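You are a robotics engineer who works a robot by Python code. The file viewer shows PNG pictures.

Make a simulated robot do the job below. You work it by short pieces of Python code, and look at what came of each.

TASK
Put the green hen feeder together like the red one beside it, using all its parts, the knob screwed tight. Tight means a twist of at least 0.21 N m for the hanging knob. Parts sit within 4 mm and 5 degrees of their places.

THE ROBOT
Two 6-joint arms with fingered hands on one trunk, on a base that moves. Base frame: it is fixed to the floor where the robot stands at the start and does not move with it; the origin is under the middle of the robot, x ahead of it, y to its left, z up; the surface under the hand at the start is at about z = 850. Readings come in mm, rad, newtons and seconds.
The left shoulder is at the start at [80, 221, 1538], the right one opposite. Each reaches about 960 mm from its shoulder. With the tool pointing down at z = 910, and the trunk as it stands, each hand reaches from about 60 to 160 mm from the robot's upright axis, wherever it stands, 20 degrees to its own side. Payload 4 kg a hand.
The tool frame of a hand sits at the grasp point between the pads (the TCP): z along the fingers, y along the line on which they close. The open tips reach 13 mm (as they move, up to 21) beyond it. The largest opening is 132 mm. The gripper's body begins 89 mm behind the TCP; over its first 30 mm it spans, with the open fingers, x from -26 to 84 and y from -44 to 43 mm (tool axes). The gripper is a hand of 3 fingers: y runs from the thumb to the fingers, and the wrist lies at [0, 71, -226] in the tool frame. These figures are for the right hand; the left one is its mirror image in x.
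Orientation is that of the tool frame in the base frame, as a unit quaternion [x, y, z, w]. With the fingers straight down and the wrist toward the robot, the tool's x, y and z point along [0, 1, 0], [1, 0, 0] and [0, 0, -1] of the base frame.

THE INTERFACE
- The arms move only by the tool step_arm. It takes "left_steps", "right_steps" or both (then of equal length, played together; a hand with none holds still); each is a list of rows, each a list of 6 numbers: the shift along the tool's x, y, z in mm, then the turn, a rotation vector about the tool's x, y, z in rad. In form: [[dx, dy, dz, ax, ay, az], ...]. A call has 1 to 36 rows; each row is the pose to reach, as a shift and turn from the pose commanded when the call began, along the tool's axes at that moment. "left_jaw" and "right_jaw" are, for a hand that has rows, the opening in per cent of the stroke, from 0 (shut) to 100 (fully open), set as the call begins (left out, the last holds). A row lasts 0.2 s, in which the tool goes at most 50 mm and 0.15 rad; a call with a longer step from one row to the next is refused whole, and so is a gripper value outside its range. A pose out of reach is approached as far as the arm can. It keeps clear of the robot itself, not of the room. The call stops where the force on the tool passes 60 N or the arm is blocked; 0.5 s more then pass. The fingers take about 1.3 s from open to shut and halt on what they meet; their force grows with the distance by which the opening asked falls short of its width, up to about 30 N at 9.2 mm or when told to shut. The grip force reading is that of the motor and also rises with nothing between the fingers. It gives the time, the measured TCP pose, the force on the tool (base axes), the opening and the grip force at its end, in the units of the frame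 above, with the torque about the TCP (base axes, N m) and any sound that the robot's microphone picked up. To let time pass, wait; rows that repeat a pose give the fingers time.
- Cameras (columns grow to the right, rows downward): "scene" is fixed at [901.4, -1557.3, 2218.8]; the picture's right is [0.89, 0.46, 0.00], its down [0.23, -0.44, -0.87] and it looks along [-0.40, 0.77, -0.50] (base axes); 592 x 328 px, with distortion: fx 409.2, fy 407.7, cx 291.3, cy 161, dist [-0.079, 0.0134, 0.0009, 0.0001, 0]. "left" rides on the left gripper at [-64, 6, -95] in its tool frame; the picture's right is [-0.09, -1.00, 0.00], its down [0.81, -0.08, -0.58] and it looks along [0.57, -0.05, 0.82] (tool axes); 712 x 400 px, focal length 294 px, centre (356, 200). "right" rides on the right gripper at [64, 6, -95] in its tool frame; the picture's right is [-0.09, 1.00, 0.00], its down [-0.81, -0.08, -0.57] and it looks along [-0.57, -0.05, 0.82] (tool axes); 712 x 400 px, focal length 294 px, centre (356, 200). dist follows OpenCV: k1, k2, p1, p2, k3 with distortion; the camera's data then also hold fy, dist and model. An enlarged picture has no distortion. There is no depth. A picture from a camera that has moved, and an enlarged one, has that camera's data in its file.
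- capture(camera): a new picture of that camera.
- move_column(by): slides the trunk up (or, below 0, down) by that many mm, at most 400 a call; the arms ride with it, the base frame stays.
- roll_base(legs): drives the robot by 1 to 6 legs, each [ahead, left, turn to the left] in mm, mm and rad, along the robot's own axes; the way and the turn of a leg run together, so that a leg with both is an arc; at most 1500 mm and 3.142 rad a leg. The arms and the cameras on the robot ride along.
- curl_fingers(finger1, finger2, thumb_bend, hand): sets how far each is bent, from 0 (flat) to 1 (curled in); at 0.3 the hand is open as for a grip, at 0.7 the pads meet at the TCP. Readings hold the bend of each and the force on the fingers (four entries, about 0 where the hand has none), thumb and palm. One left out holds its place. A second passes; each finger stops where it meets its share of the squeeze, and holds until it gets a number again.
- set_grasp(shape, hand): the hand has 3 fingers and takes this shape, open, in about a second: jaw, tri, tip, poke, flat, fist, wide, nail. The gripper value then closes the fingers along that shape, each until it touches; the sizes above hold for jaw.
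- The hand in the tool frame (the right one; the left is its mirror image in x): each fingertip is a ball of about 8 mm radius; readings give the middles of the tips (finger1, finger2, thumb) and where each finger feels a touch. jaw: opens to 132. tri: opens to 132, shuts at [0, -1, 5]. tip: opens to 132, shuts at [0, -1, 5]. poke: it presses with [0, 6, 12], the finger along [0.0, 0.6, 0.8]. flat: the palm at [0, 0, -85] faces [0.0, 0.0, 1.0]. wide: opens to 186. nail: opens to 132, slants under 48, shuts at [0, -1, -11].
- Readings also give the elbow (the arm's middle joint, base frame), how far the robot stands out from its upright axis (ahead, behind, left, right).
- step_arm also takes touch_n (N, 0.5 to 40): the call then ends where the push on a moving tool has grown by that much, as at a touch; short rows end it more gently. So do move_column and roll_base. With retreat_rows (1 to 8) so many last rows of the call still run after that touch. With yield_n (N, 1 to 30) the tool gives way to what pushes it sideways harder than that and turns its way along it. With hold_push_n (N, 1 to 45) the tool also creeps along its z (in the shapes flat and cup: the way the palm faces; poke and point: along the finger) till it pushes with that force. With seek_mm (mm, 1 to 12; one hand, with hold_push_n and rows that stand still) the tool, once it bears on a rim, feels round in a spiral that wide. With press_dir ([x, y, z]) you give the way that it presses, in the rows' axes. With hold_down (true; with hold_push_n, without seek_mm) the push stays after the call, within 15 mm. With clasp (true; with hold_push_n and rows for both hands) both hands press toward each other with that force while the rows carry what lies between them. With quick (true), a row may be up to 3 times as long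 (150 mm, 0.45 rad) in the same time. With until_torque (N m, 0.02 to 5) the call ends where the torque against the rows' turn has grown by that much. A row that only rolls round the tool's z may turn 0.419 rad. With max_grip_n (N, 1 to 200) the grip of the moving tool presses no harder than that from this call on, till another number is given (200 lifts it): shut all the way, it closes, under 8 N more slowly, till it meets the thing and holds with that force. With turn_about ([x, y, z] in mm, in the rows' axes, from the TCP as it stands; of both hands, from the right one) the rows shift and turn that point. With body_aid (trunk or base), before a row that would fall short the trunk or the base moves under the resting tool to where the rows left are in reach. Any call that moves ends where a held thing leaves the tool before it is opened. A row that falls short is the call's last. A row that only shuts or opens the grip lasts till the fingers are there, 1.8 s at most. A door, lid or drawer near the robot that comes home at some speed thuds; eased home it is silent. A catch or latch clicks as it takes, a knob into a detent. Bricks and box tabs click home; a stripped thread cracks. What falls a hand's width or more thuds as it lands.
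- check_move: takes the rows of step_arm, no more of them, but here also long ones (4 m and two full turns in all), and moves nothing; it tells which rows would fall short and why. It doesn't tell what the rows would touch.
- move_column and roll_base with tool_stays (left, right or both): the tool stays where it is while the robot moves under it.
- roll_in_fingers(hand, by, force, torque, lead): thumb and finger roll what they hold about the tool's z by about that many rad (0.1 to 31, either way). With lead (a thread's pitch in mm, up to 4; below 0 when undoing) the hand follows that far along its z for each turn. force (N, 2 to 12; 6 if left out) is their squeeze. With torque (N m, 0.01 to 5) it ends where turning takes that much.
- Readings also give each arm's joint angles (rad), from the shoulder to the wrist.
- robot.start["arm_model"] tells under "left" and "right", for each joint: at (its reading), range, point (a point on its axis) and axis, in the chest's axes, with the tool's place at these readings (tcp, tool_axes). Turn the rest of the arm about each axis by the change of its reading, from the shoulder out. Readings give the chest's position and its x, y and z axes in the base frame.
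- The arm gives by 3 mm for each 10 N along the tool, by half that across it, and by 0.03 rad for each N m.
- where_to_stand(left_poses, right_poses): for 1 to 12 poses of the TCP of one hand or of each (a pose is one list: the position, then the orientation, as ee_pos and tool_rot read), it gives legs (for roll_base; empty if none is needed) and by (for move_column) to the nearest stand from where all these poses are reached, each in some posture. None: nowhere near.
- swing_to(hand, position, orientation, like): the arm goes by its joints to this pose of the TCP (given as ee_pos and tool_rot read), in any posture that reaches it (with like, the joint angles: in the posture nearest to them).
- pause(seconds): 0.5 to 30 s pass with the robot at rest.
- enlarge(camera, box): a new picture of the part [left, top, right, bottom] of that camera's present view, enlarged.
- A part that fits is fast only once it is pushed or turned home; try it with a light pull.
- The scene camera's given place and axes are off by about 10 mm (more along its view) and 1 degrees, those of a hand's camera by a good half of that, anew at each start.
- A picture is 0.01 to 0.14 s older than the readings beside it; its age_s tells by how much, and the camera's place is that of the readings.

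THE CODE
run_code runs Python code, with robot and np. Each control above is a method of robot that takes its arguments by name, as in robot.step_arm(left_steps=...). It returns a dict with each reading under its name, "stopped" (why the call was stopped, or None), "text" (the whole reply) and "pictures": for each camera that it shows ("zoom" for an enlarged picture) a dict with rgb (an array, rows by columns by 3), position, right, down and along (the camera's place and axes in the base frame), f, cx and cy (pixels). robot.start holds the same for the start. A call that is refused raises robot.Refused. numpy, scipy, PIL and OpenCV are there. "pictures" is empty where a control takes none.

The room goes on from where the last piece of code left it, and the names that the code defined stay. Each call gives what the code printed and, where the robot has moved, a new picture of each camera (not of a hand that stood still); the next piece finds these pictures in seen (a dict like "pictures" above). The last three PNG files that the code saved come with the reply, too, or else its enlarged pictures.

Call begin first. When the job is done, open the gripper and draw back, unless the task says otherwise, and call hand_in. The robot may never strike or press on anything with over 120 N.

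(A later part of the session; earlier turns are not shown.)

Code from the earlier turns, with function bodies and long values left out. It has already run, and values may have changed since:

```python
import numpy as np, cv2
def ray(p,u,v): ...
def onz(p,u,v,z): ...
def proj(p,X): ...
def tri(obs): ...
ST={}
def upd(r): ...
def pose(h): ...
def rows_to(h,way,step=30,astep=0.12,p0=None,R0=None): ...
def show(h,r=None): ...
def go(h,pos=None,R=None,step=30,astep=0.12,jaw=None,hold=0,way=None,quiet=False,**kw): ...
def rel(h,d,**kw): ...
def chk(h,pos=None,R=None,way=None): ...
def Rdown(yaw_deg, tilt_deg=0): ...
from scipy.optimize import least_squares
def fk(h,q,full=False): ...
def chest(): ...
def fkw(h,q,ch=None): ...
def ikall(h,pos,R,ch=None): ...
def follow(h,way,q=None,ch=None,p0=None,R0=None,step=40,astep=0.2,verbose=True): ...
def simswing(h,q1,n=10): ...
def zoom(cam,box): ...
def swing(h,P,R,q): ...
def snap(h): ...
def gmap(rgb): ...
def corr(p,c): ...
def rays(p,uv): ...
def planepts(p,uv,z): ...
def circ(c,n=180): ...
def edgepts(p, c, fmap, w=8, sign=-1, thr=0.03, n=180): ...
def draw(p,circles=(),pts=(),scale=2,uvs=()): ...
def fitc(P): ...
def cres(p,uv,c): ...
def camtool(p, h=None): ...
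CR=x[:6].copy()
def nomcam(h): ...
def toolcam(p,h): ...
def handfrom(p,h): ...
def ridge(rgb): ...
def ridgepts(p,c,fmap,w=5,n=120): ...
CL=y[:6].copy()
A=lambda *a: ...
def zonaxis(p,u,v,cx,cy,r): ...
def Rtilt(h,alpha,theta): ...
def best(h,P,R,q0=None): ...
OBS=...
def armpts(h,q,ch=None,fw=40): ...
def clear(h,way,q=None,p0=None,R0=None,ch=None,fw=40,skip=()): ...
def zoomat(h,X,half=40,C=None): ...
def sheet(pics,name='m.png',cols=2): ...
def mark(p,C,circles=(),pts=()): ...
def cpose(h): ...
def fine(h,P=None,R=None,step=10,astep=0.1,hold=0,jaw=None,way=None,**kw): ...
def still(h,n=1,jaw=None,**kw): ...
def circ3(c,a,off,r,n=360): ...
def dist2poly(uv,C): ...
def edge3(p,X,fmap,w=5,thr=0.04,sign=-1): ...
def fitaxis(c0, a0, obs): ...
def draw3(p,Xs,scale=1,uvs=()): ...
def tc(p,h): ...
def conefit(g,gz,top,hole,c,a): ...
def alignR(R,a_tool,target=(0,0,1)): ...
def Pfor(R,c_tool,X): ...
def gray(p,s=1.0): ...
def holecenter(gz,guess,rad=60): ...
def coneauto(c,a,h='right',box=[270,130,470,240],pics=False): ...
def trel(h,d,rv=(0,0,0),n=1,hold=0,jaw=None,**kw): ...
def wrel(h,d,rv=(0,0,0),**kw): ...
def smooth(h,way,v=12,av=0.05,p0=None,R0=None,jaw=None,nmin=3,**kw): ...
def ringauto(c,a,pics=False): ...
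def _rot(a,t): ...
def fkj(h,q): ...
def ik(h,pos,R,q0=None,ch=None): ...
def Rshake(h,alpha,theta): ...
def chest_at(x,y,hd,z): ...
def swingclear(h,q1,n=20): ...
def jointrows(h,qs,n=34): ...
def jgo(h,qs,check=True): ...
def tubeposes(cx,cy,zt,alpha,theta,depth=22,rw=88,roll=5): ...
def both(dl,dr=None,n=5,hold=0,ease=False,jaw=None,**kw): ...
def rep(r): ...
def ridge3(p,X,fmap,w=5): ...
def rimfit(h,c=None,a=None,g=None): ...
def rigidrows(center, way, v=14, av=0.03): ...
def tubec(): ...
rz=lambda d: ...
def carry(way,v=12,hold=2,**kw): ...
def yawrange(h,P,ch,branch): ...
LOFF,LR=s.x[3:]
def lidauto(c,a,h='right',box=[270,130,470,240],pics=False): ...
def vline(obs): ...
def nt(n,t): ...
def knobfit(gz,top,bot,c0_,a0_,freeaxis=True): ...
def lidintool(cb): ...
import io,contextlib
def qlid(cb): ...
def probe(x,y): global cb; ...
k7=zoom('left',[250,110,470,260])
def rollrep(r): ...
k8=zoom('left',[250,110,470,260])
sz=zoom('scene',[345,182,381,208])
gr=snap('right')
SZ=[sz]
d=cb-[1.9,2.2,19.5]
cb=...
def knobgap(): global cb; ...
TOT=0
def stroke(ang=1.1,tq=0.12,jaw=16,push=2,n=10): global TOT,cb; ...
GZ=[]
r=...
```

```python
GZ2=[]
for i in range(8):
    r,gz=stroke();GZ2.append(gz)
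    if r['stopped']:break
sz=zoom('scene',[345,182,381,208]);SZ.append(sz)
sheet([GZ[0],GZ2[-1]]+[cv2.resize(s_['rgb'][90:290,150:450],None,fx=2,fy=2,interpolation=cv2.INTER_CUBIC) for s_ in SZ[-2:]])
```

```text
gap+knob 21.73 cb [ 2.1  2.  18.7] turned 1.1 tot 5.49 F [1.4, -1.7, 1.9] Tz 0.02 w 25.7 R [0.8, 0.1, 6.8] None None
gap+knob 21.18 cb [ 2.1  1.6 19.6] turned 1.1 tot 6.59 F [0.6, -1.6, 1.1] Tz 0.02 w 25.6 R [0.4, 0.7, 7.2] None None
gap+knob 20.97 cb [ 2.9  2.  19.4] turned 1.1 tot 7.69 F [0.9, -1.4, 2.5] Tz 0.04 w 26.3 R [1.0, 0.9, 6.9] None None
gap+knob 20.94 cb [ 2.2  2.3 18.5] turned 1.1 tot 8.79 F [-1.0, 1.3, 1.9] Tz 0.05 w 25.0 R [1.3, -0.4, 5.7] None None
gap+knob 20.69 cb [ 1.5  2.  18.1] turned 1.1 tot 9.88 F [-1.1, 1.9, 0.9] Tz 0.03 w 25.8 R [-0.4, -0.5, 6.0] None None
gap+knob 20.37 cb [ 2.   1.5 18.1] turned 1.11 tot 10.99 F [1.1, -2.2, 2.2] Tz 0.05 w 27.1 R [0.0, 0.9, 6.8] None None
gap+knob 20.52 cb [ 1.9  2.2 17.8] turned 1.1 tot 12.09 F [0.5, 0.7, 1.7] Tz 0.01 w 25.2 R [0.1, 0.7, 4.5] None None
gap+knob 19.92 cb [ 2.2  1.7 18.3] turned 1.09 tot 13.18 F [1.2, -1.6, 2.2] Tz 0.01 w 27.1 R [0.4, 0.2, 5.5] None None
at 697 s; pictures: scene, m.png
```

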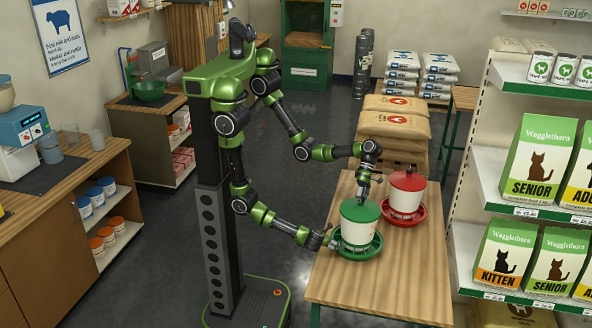

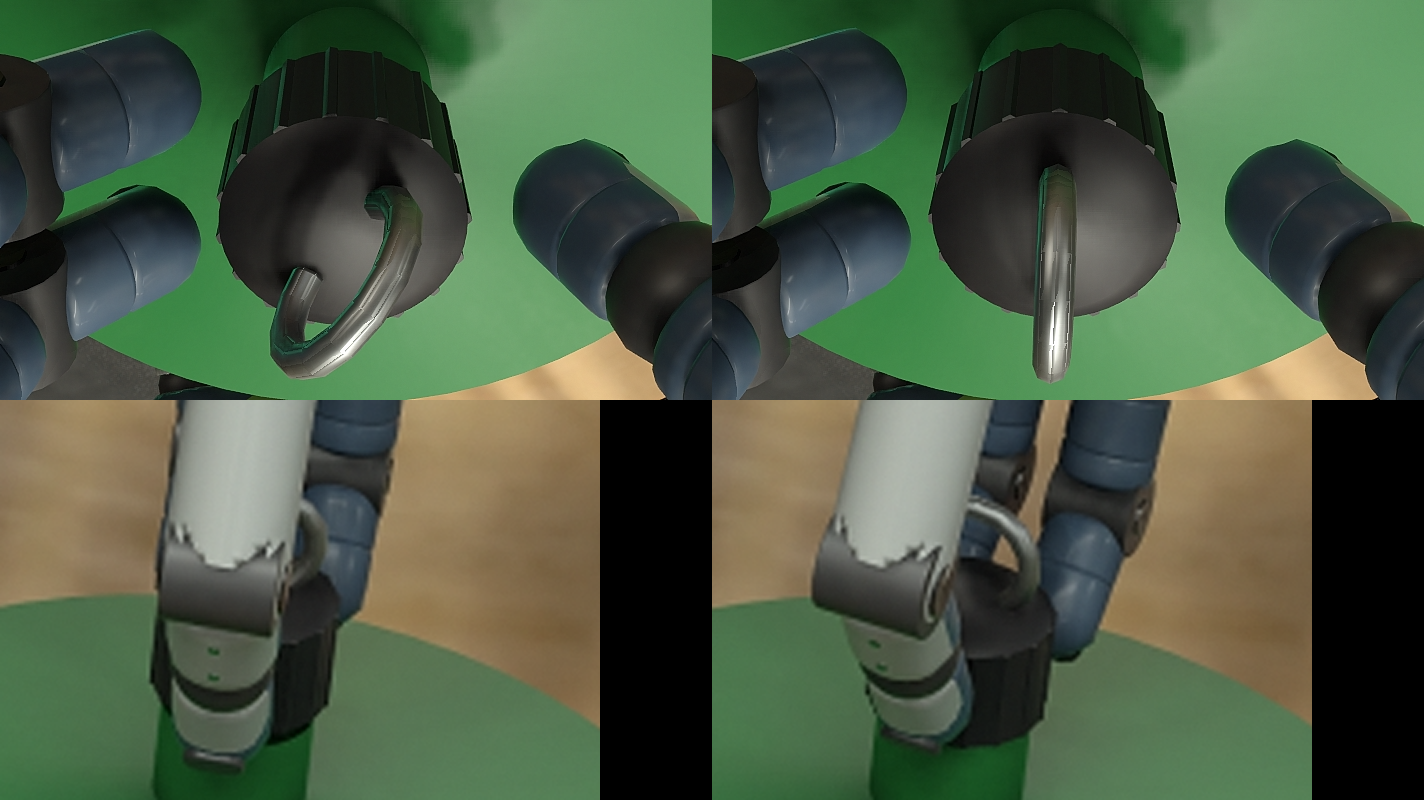

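```python
GZ2=[]
for i in range(8):
    r,gz=stroke(n=12);GZ2.append(gz)
    if r['stopped']:break
r=still('left',3);print(ST['left_ft_torque'],ST['left_mean force'])
sz=zoom('scene',[345,182,381,208]);SZ.append(sz);gz=zoom('left',[290,115,430,245])
sheet([GZ2[-1],gz]+[cv2.resize(s_['rgb'][90:290,150:450],None,fx=2,fy=2,interpolation=cv2.INTER_CUBIC) for s_ in SZ[-2:]])
```

```text
gap+knob 22.95 cb [ 2.   2.  18.4] turned 1.1 tot 14.28 F [-1.5, -1.7, 1.7] Tz 0.06 w 24.3 R [0.7, 2.2, 6.7] None None
gap+knob 21.12 cb [ 1.6  1.7 19. ] turned 1.1 tot 15.38 F [-0.7, -2.0, 1.9] Tz 0.01 w 27.4 R [1.0, 2.1, 5.7] None None
gap+knob 19.35 cb [ 1.4  1.6 18.1] turned 1.09 tot 16.47 F [-0.1, 1.4, 2.3] Tz 0.03 w 27.1 R [1.5, 1.6, 5.4] None None
gap+knob 25.44 cb [ 2.1  2.3 19. ] turned 1.1 tot 17.57 F [0.1, 1.2, 1.7] Tz 0.0 w 26.8 R [0.3, 0.7, 7.2] None None
gap+knob 23.0 cb [ 1.8  1.7 17.6] turned 1.1 tot 18.67 F [-3.0, 0.5, 1.7] Tz 0.06 w 22.7 R [1.9, 1.2, 5.8] None None
gap+knob 18.8 cb [ 1.5  1.8 17.8] turned 0.73 tot 19.4 F [1.7, 0.3, -0.2] Tz 0.05 w 26.9 R [0.9, 0.2, 5.8] stopped in row 9 (left hand): the torque grew by the amount asked; the commanded pose is now the measured one None
left F [1.0, 0.2, 0.7] T [0.0, 0.03, 0.0] w 26.9 g 18.7 ff [7.3, 9.2, 0.0, 0.0, 16.3, 0.1] tips [[-12.2, 18.4, 4.7], [12.0, 18.8, 4.2], [-0.3, -19.9, 2.9]] None
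[0.0, 0.03, 0.0] [0.85, -0.52, 0.08]
at 755 s; pictures: scene, left, m.png
```

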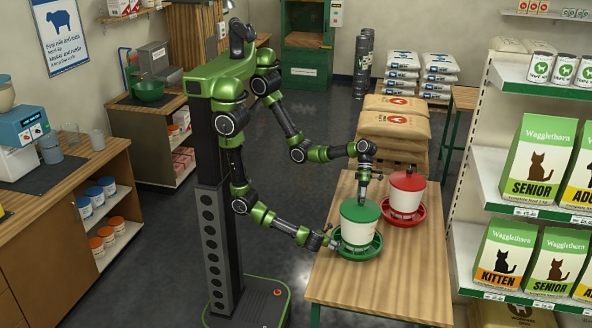

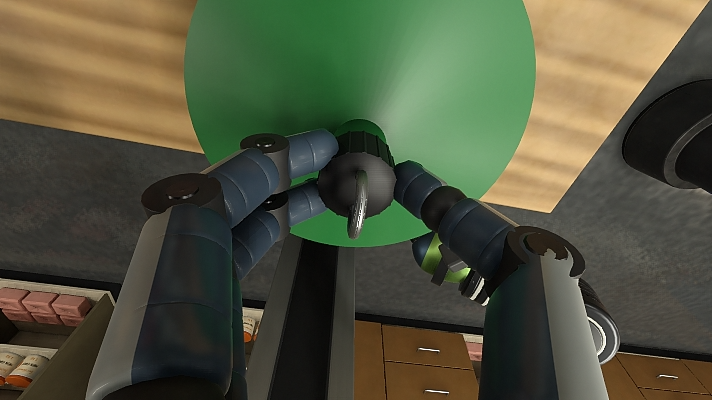

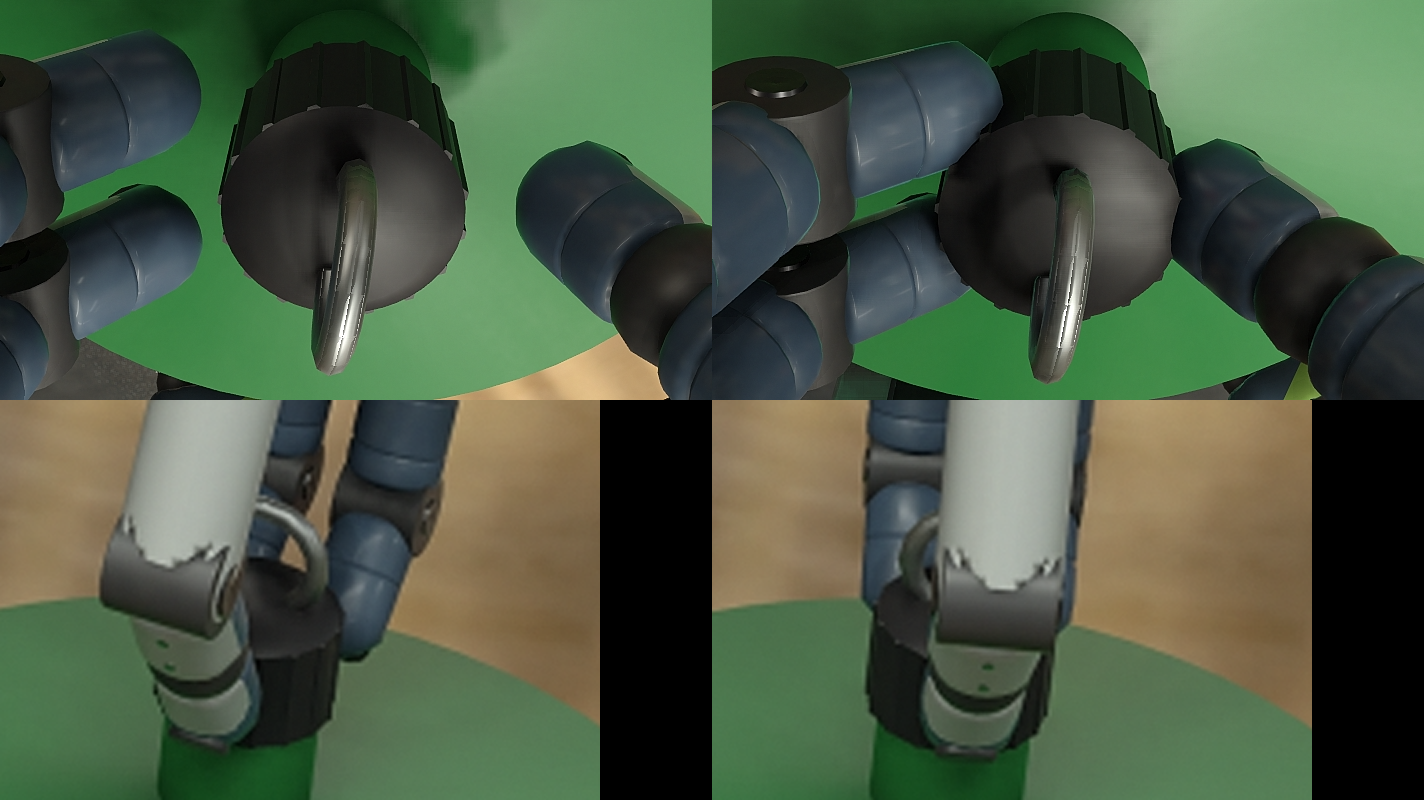

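```python
still('left',2,jaw=33)
yaw=np.degrees(np.arctan2(*pose('left')[1].apply([0,1,0])[1::-1]));b=np.radians(yaw-151)
trel('left',[0,0,0],rv=[0,0,b],n=int(abs(b)/0.14)+1,hold=1,turn_about=[0,2.2,0])
cb=qlid(cb);d=cb-[1.9,2.0,16.5];trel('left',d,hold=1);cb=lidintool(cb-d)
still('left',4,jaw=13.5)
def tz(n=5):
    v=[]
    for i in range(n):
        upd(robot.capture(camera='left'));v.append(ST['left_ft_torque'][2])
    return np.mean(v),np.std(v)
print('zero',tz());pan0=snap('right');t0z=zoom('left',[290,115,430,245])
LOG=[];ang=0
for i in range(14):
    r=trel('left',[0,0,0],rv=[0,0,0.06],n=1,hold=2,turn_about=[0.3,2.2,0]);ang+=0.06
    m=tz();LOG.append((ang,m[0]));print(round(ang,2),np.round(m,3),ST['left_mean force'],ST['left_gripper_width'],ST['right_mean force'],r.get('heard'))
    if m[0]>0.29 or r['stopped']:break
t1z=zoom('left',[290,115,430,245]);pan1=snap('right');sheet([t0z,t1z,pan0,pan1])
```

```text
left F [-0.9, 0.2, -0.2] T [-0.01, -0.01, 0.01] w 42.9 g 0.0 ff [0.1, 0.0, 0.0, 0.0, 0.0, 0.0] tips [[-10.9, 29.8, 5.9], [11.7, 30.6, 6.2], [-0.3, -30.5, 4.0]] None
boss top in tool [ 2.38  1.86 17.11] world [ 482.7  -41.6 1124.1] up [-0.001  0.005 -1.   ]
left F [1.0, -0.4, 0.0] T [0.02, 0.09, 0.07] w 25.8 g 27.4 ff [11.7, 12.2, 0.0, 0.0, 24.6, 0.0] tips [[-12.3, 17.7, 5.3], [12.3, 19.5, 3.9], [-0.1, -20.0, 3.0]] None
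zero (np.float64(0.07), np.float64(0.0))
0.06 [0.19 0.  ] [0.78, -0.16, -0.25] 25.8 [-0.08, 0.25, 6.03] None
0.12 [0.22 0.  ] [0.69, -1.49, 0.0] 25.8 [-0.15, 0.28, 5.83] None
0.18 [0.18 0.  ] [0.41, -2.0, -1.22] 25.7 [-0.81, 0.52, 4.37] None
0.24 [0.15 0.  ] [-0.31, -1.9, -1.87] 25.7 [-0.76, 0.43, 5.43] None
0.3 [0.22 0.  ] [0.13, -1.34, -2.45] 25.5 [-0.89, 0.59, 5.54] None
0.36 [0.22 0.  ] [-0.08, -1.64, -0.37] 25.4 [-0.7, 0.6, 6.47] None
0.42 [0.26 0.  ] [-0.29, -1.31, -0.25] 25.4 [-0.57, 0.08, 5.63] None
0.48 [0.25 0.  ] [-0.39, -1.31, -0.29] 25.4 [-0.76, 0.0, 6.09] None
0.54 [0.23 0.  ] [0.04, -1.94, -0.25] 25.4 [-0.55, 1.51, 5.65] None
0.6 [0.27 0.  ] [0.01, -1.82, 0.02] 25.4 [-0.94, 0.98, 5.58] None
0.66 [0.25 0.  ] [-0.29, -1.71, -0.34] 25.1 [-0.53, 1.31, 5.63] None
0.72 [0.26 0.  ] [-0.64, -1.42, 0.09] 25.0 [-1.19, 1.18, 6.16] None
0.78 [0.25 0.  ] [-1.0, -1.4, 0.01] 25.0 [-0.38, 2.28, 5.28] None
0.84 [0.27 0.  ] [-0.49, -1.57, -0.11] 25.0 [-0.62, 2.2, 5.35] None
at 772 s; pictures: scene, left, m.png
```

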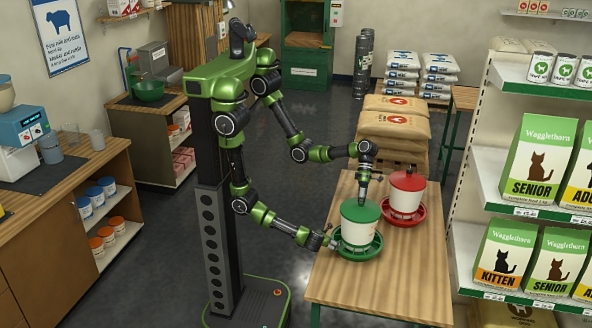

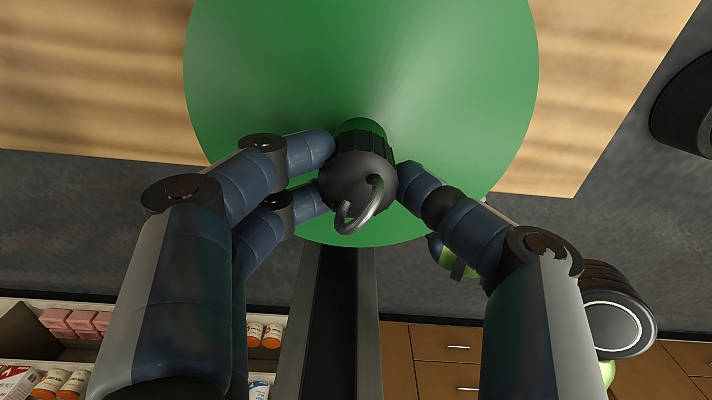

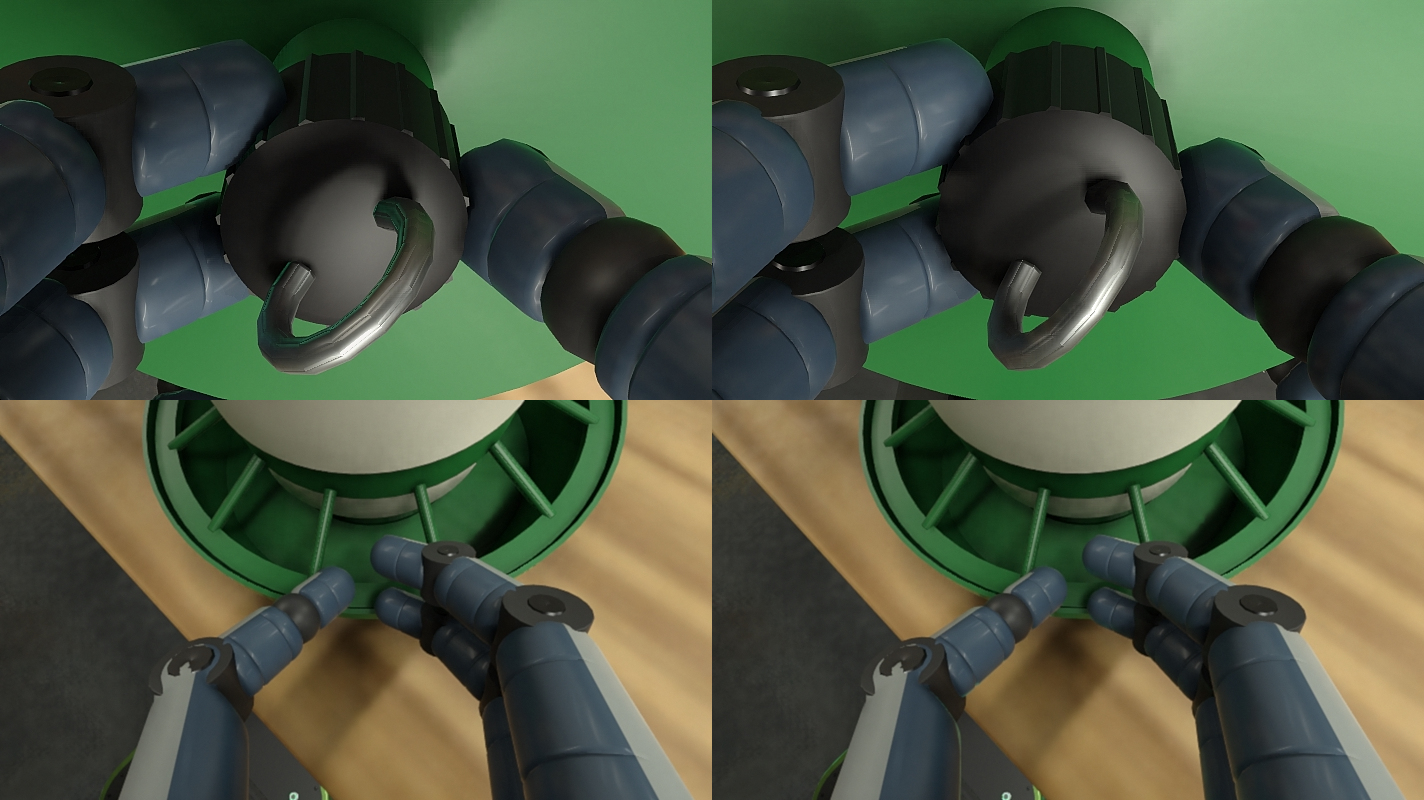

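```python
def tz(n=4):
    v=[]
    for i in range(n):
        upd(robot.pause(seconds=0.5));v.append(ST['left_ft_torque'][2])
    return np.mean(v),np.std(v)
print('held now',tz(5))
still('left',2,jaw=33);print('open zero',tz(5))
yaw=np.degrees(np.arctan2(*pose('left')[1].apply([0,1,0])[1::-1]));b=np.radians(yaw-151)
trel('left',[0,0,0],rv=[0,0,b],n=int(abs(b)/0.14)+1,hold=1,turn_about=[0,2.2,0])
cb=qlid(cb);d=cb-[1.9,2.0,16.5];trel('left',d,hold=1);cb=lidintool(cb-d)
still('left',4,jaw=12.5)
t0z=zoom('left',[290,115,430,245]);ang=0
for i in range(12):
    r=trel('left',[0,0,0],rv=[0,0,0.07],n=1,hold=1,turn_about=[0.3,2.2,0]);ang+=0.07
    m=tz(3);print(round(ang,2),np.round(m,3),ST['left_mean force'],ST['left_gripper_width'],ST['right_mean force'],r.get('heard'))
    if m[0]>0.305 or r['stopped'] or r.get('heard'):break
t1z=zoom('left',[290,115,430,245]);pan1=snap('right');sheet([t0z,t1z,pan0,pan1])
```

```text
held now (np.float64(0.29600000000000004), np.float64(0.007999999999999985))
left F [0.3, 0.9, 0.2] T [0.01, 0.01, 0.01] w 43.4 g 0.1 ff [0.0, 0.0, 0.0, 0.0, 0.1, 0.1] tips [[-11.8, 29.5, 5.6], [12.2, 30.0, 5.3], [0.0, -30.8, 3.9]] None
open zero (np.float64(-0.0020000000000000005), np.float64(0.02039607805437114))
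boss top in tool [ 2.1   1.12 16.42] world [ 485.2  -42.2 1124.8] up [ 0.004  0.005 -1.   ]
left F [1.6, -1.2, 0.9] T [0.01, 0.06, -0.05] w 26.5 g 29.5 ff [13.2, 11.6, 0.1, 0.0, 25.8, 0.0] tips [[-12.5, 18.9, 4.3], [12.0, 18.5, 4.1], [-0.6, -17.6, 2.1]] None
0.07 [0.153 0.021] [0.53, -1.24, -2.33] 25.9 [0.27, 0.52, 5.44] None
0.14 [0.083 0.009] [-0.31, -2.94, -0.42] 20.8 [1.14, 3.12, 5.5] None
0.21 [0.23 0.  ] [-2.17, -4.18, -0.12] 21.1 [0.49, 3.11, 5.37] None
0.28 [0.33 0.  ] [-1.9, -3.18, -0.1] 21.2 [-0.3, 3.36, 5.46] None
at 793 s; pictures: scene, left, m.png
```

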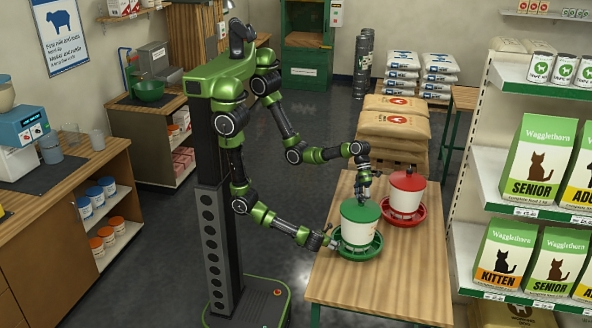

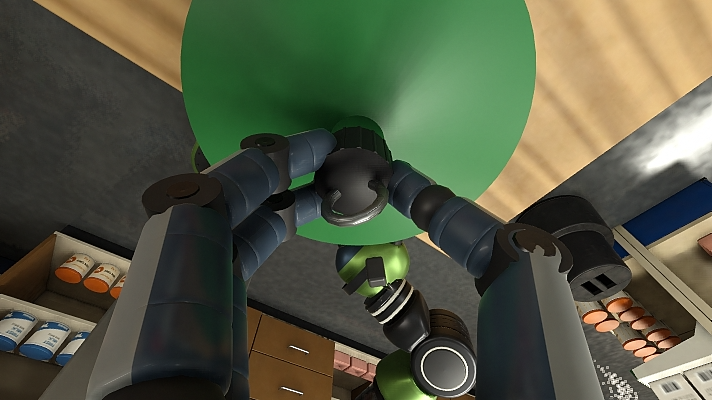

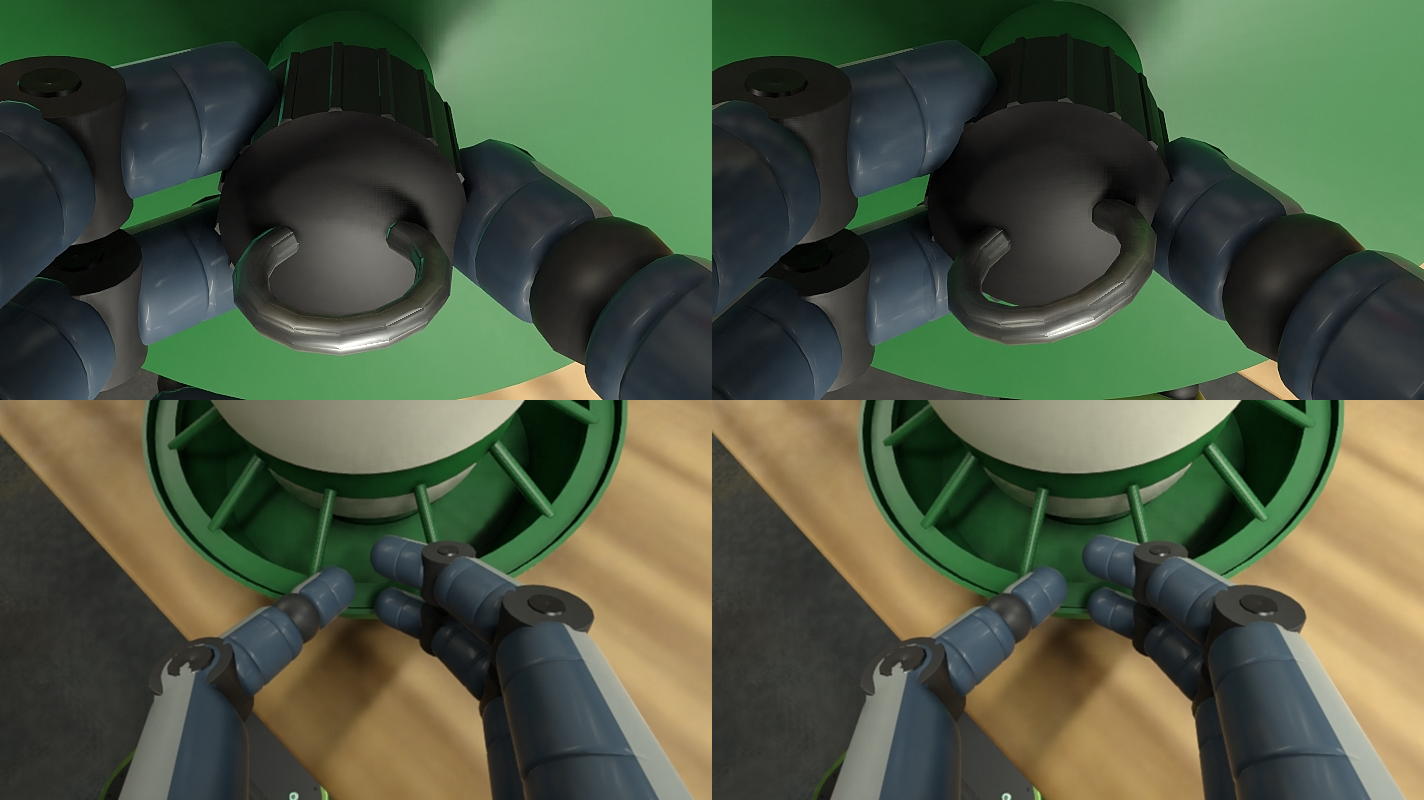

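```python
still('left',3,jaw=45)
kfin=zoom('left',[290,115,430,245])
r=trel('left',[0,0,-90],n=10,touch_n=3);show('left',r)
r=wrel('right',[0,0,25],n=4);show('right',r)
r=smooth('right',[([360,-230,1010],Rshake('right',45,50))],v=12)
sz=zoom('scene',[320,160,440,268]);sz2=zoom('scene',[340,185,384,215]);sz3=zoom('scene',[388,160,432,190])
sheet([kfin,sz,sz2,sz3])
```

```text
left F [-0.2, 0.5, -0.4] T [0.01, -0.01, -0.01] w 58.9 g 0.0 ff [0.0, 0.0, 0.1, 0.0, 0.0, 0.0] tips [[-11.9, 36.8, 5.1], [12.9, 37.9, 5.7], [0.5, -37.9, 3.8]] None
left pos [ 487.6  -41.7 1230.7] z [-0.007 -0.003 -1.   ] y [-0.704  0.71   0.003] F [0.7, 0.8, 0.1] T [-0.01, 0.01, 0.05] w 59.1 g 0.1 stop None
right pos [ 410.5 -140.6  943.1] z [ 0.401  0.652 -0.643] y [ 0.85  -0.527 -0.004] F [0.0, -0.8, -0.9] T [0.03, -0.02, -0.01] w 7.3 g 0.0 stop None
right pos [ 359.3 -229.3 1009.2] z [ 0.541  0.541 -0.644] y [ 0.708 -0.706  0.002] F [-0.7, 0.3, -0.4] T [-0.02, 0.02, -0.01] w 7.3 g 0.0 stop None
at 804 s; pictures: scene, right, left, m.png
```

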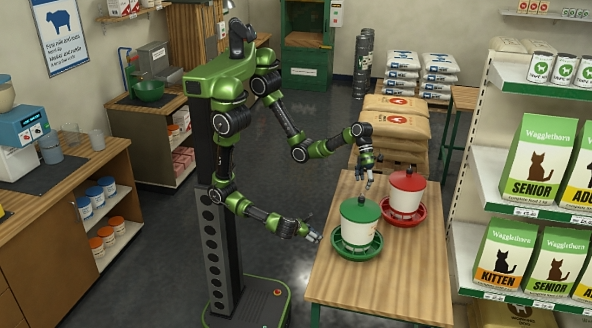

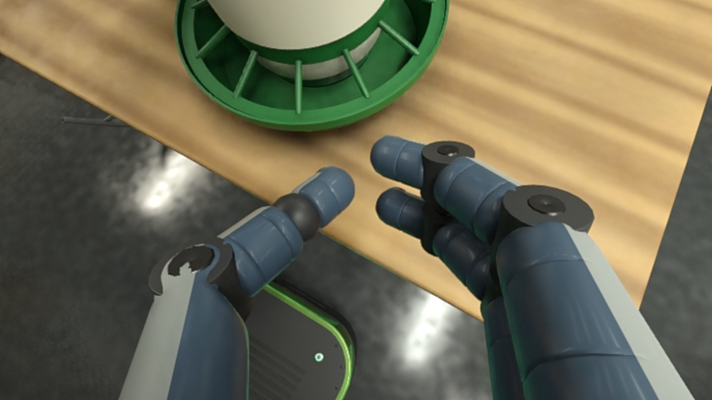

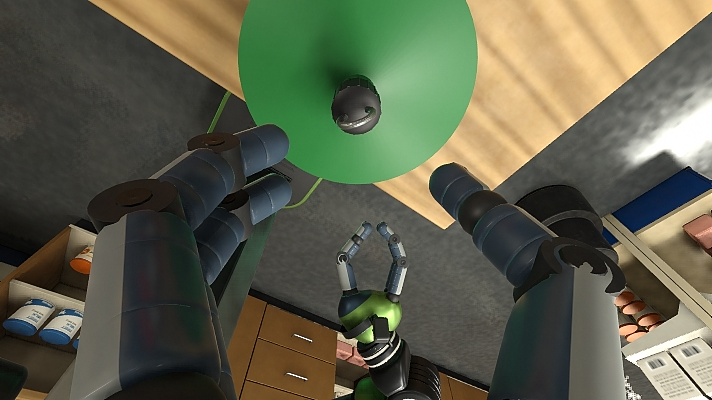

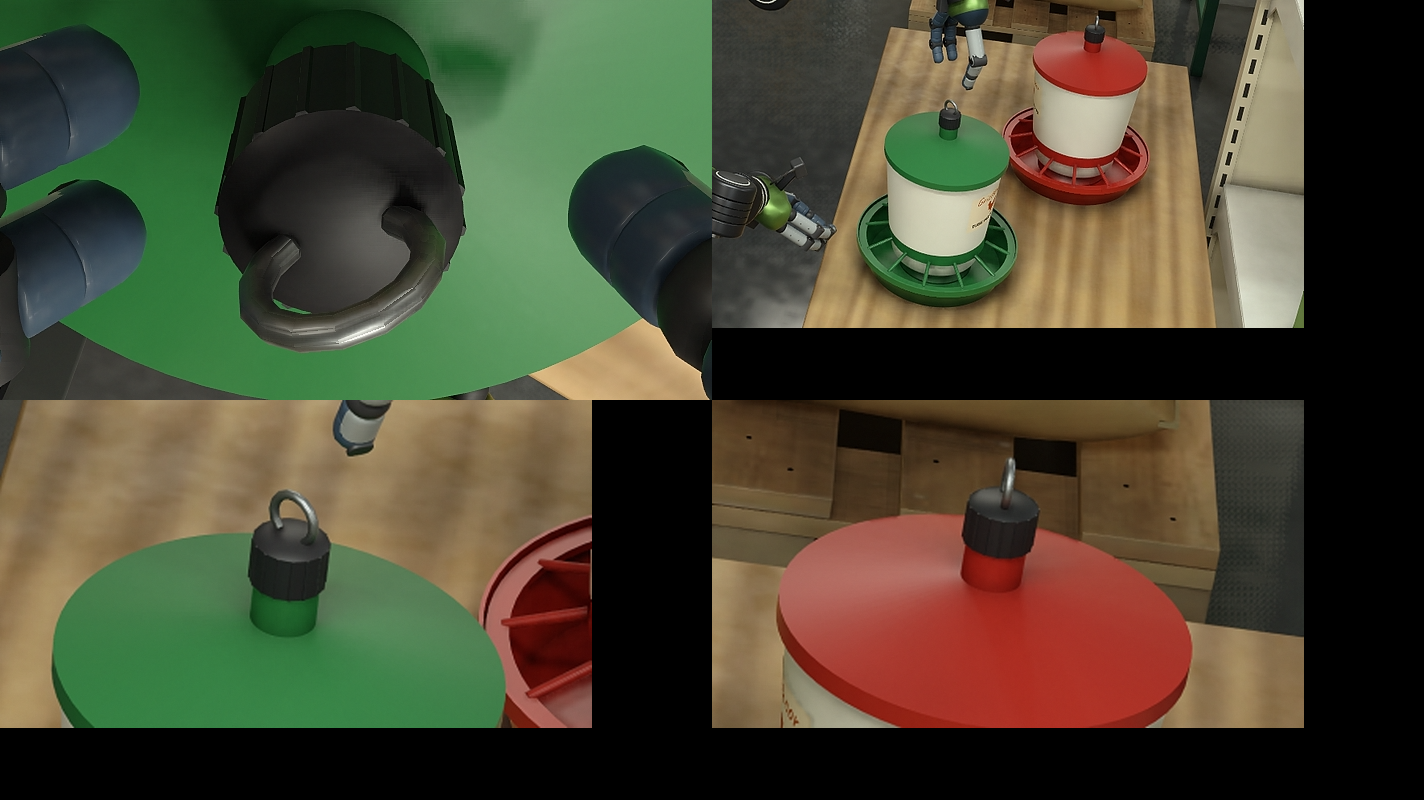

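```python
OBS['rod']=(484,-40,18,1175)
WL=[([440,0,1260],Rdown(125)),([330,130,1230],Rshake('left',10,50)),([290,160,1160],Rshake('left',5,72))]
clear('left',WL);t=robot.check_move(left_steps=rows_to('left',WL,60,0.25))['text'];print(t[:200])
if 'every row' not in t: WL=WL[:2]
r=smooth('left',WL,v=15,av=0.06,jaw=100)
r=smooth('right',[([330,-380,1080],Rshake('right',30,60))],v=15,jaw=100)
gL=snap('left');gR=snap('right')
def lidworld(g,C,cx,cy,fm):
    P=corr(g,C);c_=np.array([cx,cy,1124.5]);a_=np.array([0,0,1.])
    return draw3(P,[circ3(c_,a_,-LOFF,LR),circ3(c_,a_,0,14),circ3(np.array([cx,cy,899.]),a_,0,130.5),circ3(np.array([cx,cy,925.]),a_,0,76.5)],scale=2)
sheet([lidworld(gL,CL,484,-40,None),lidworld(gR,CR,484,-40,None)],cols=1)
```

```text
q [ 0.6  -0.45  0.    2.16  1.32 -1.5   0.37] margin 0.12 err 0.0 {}
left hand would fall short: row 8 (row 8: the arm would meet the robot's body; short by 27.0 mm and 0.122 rad; the last pose is in reach with the trunk moved by -150.0 mm; with body_aid the robot look
left pos [ 328.   129.8 1229.6] z [ 0.757  0.135 -0.639] y [-0.173  0.985  0.003] F [-0.4, 0.2, 0.0] T [0.0, -0.05, 0.02] w 131.5 g 0.1 stop None
right pos [ 334.3 -362.9 1071.8] z [ 0.733  0.447 -0.513] y [ 0.522 -0.853  0.002] F [0.0, 0.5, 0.4] T [-0.02, -0.04, -0.02] w 131.2 g 0.2 stop None
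at 813 s; pictures: scene, right, left, m.png
```

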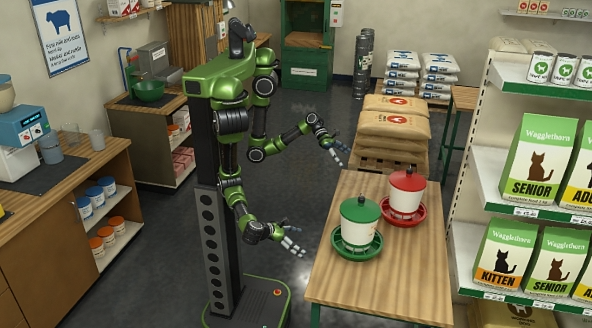

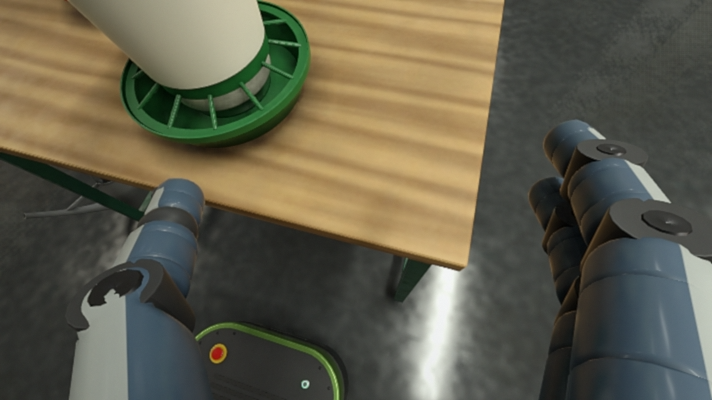

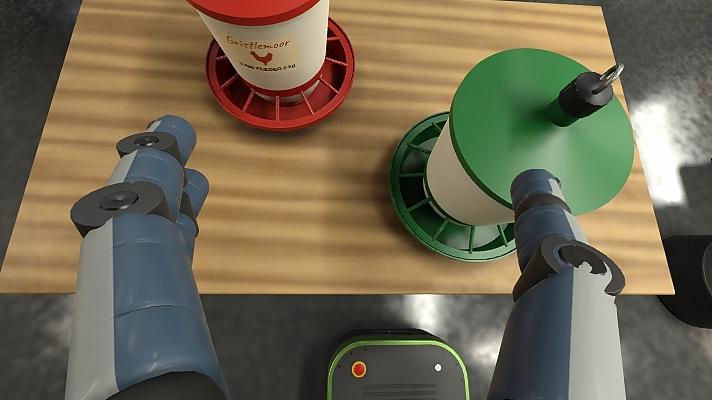

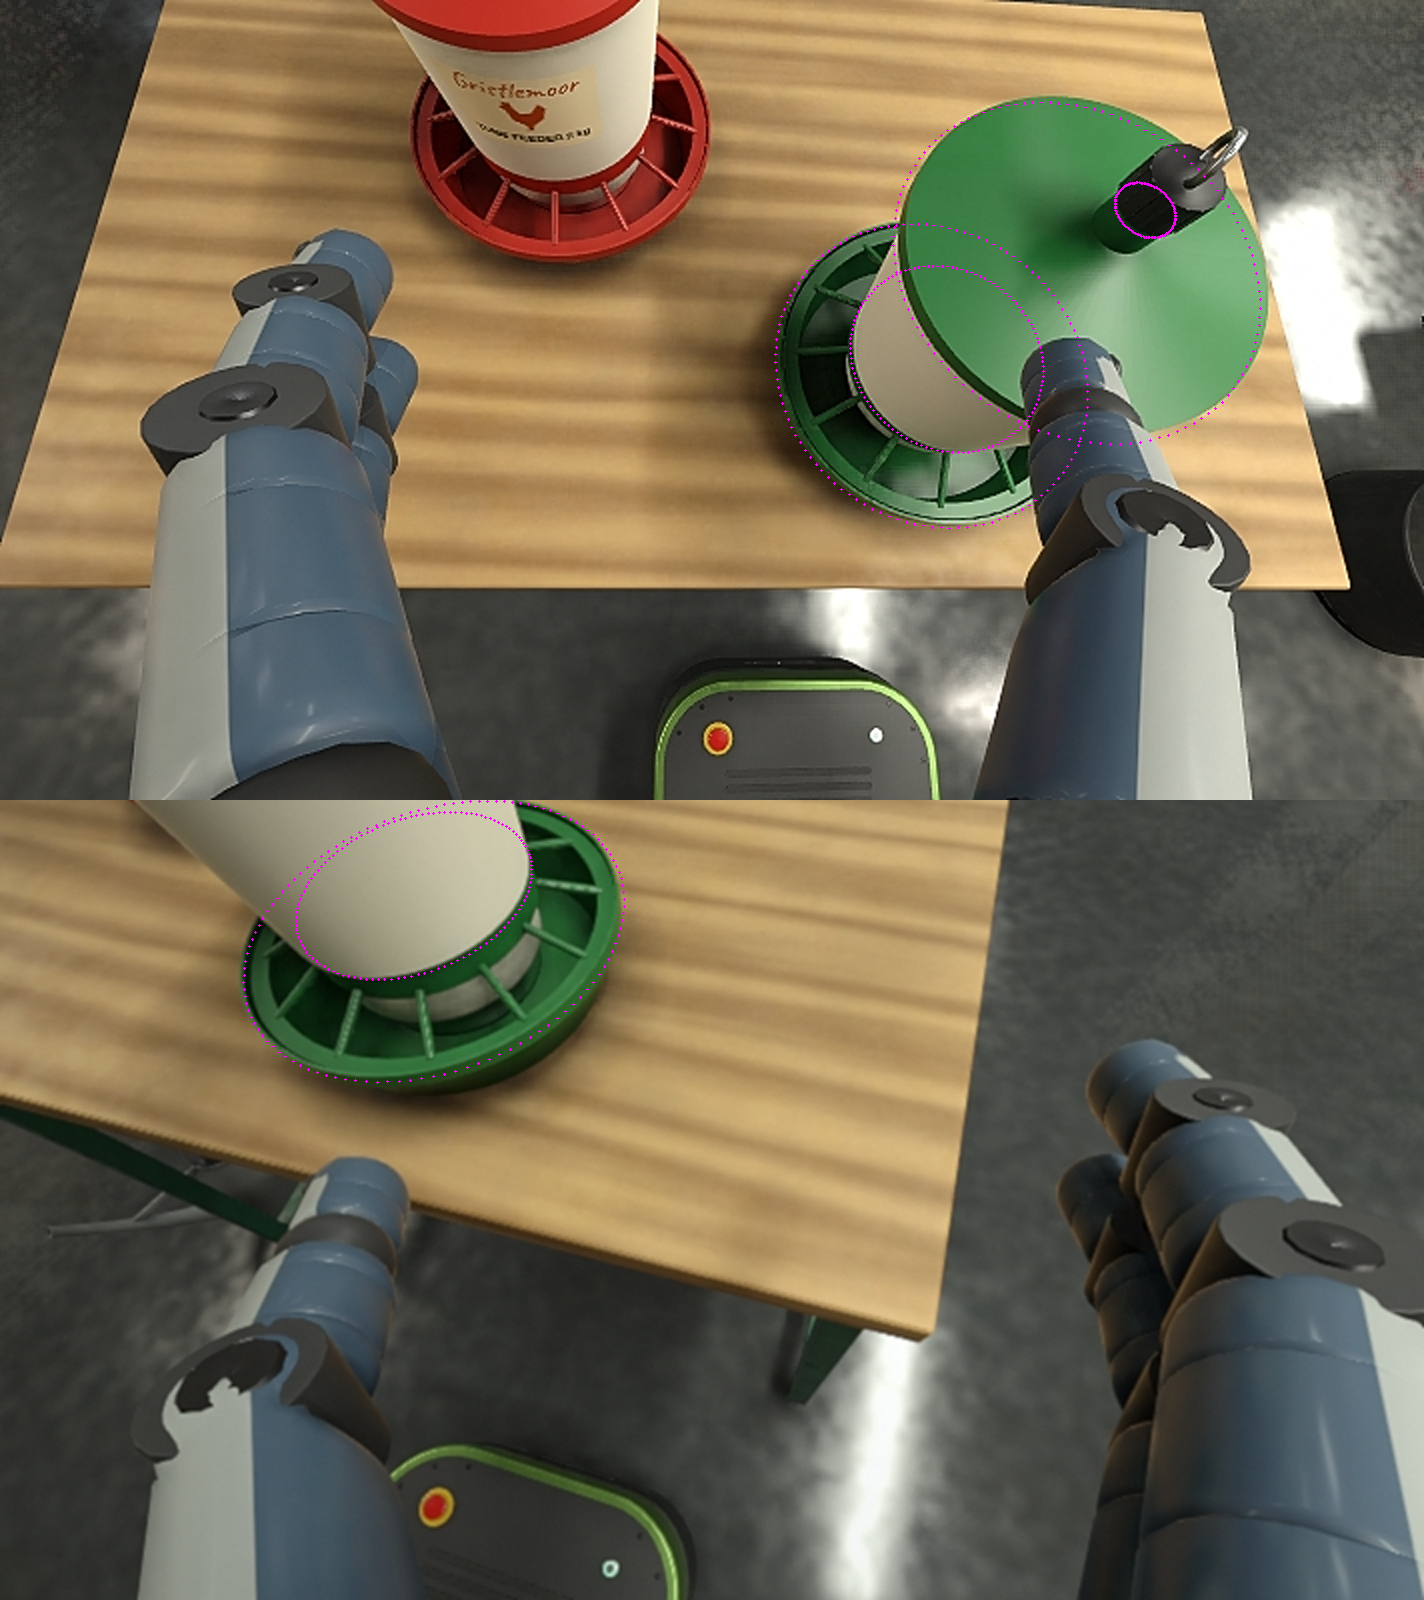

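```python
PL=corr(gL,CL);gm=gmap(gL['rgb']);f_=gL['rgb'].astype(float)+1;rm=(f_[...,0]-f_[...,1])/(f_[...,0]+f_[...,1])
def fitrim(P,fm,c_,freez=False,n=240,keep=None):
    c_=np.array(c_,float)
    for w in(7,4,2.5):
        e=edgepts(P,c_,fm,w=w,thr=0.07,n=n)
        if keep is not None:e=e[keep(e)]
        s=least_squares(lambda x:cres(P,e,[x[0],x[1],c_[2],c_[3]]),c_[:2],loss='soft_l1',f_scale=0.3);c_[:2]=s.x
    return c_,len(e)
gp=fitrim(PL,gm,[485,-40,897,130.5]);rp=fitrim(PL,rm,[625,315,897,130.5]);print('pans',gp,rp)
print('green lid',fitrim(PL,gm,[485,-40,1124.5-LOFF+2,LR]))
for n_,z_,uv,c_ in(('green',sz2,(290,141),gp[0]),('red',sz3,(290,104),rp[0])):print(n_,'knob top by scene',zonaxis(z_,*uv,c_[0],c_[1],0.01))
print('red lid edge z (left cam)',zonaxis(PL,260,24,rp[0][0],rp[0][1],LR),' green',zonaxis(PL,481,190,gp[0][0],gp[0][1],LR))
z1=zoom('left',[380,100,540,270]);z2=zoom('right',[110,10,330,155]);sheet([z1,z2])
```

```text
pans (array([489.641, -44.195, 897.   , 130.5  ]), 134) (array([623.378, 314.064, 897.   , 130.5  ]), 176)
green lid (array([ 487.028,  -43.528, 1080.603,   98.678]), 178)
green knob top by scene ('miss', np.float64(1146.1915460834236), np.float64(12.84497899275451))
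red knob top by scene ('miss', np.float64(1143.8105282440818), np.float64(10.614324113118741))
red lid edge z (left cam) [np.float64(1077.968244774554), np.float64(894.2601856650715)]  green [np.float64(1068.749938873531), np.float64(751.4406724913113)]
at 813 s; pictures: m.png
```

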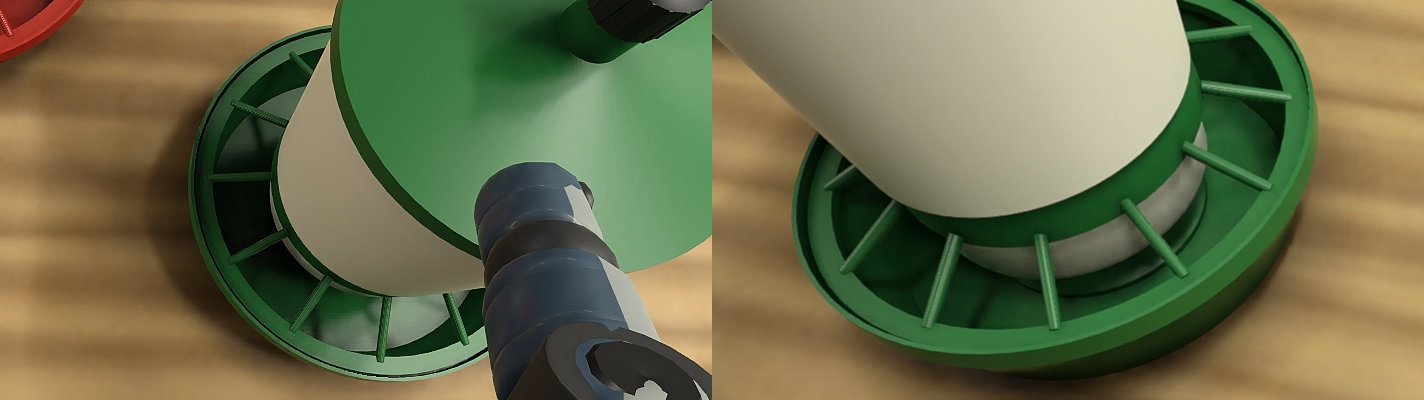

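Request:
hand_in()

```text
Handed in.
```

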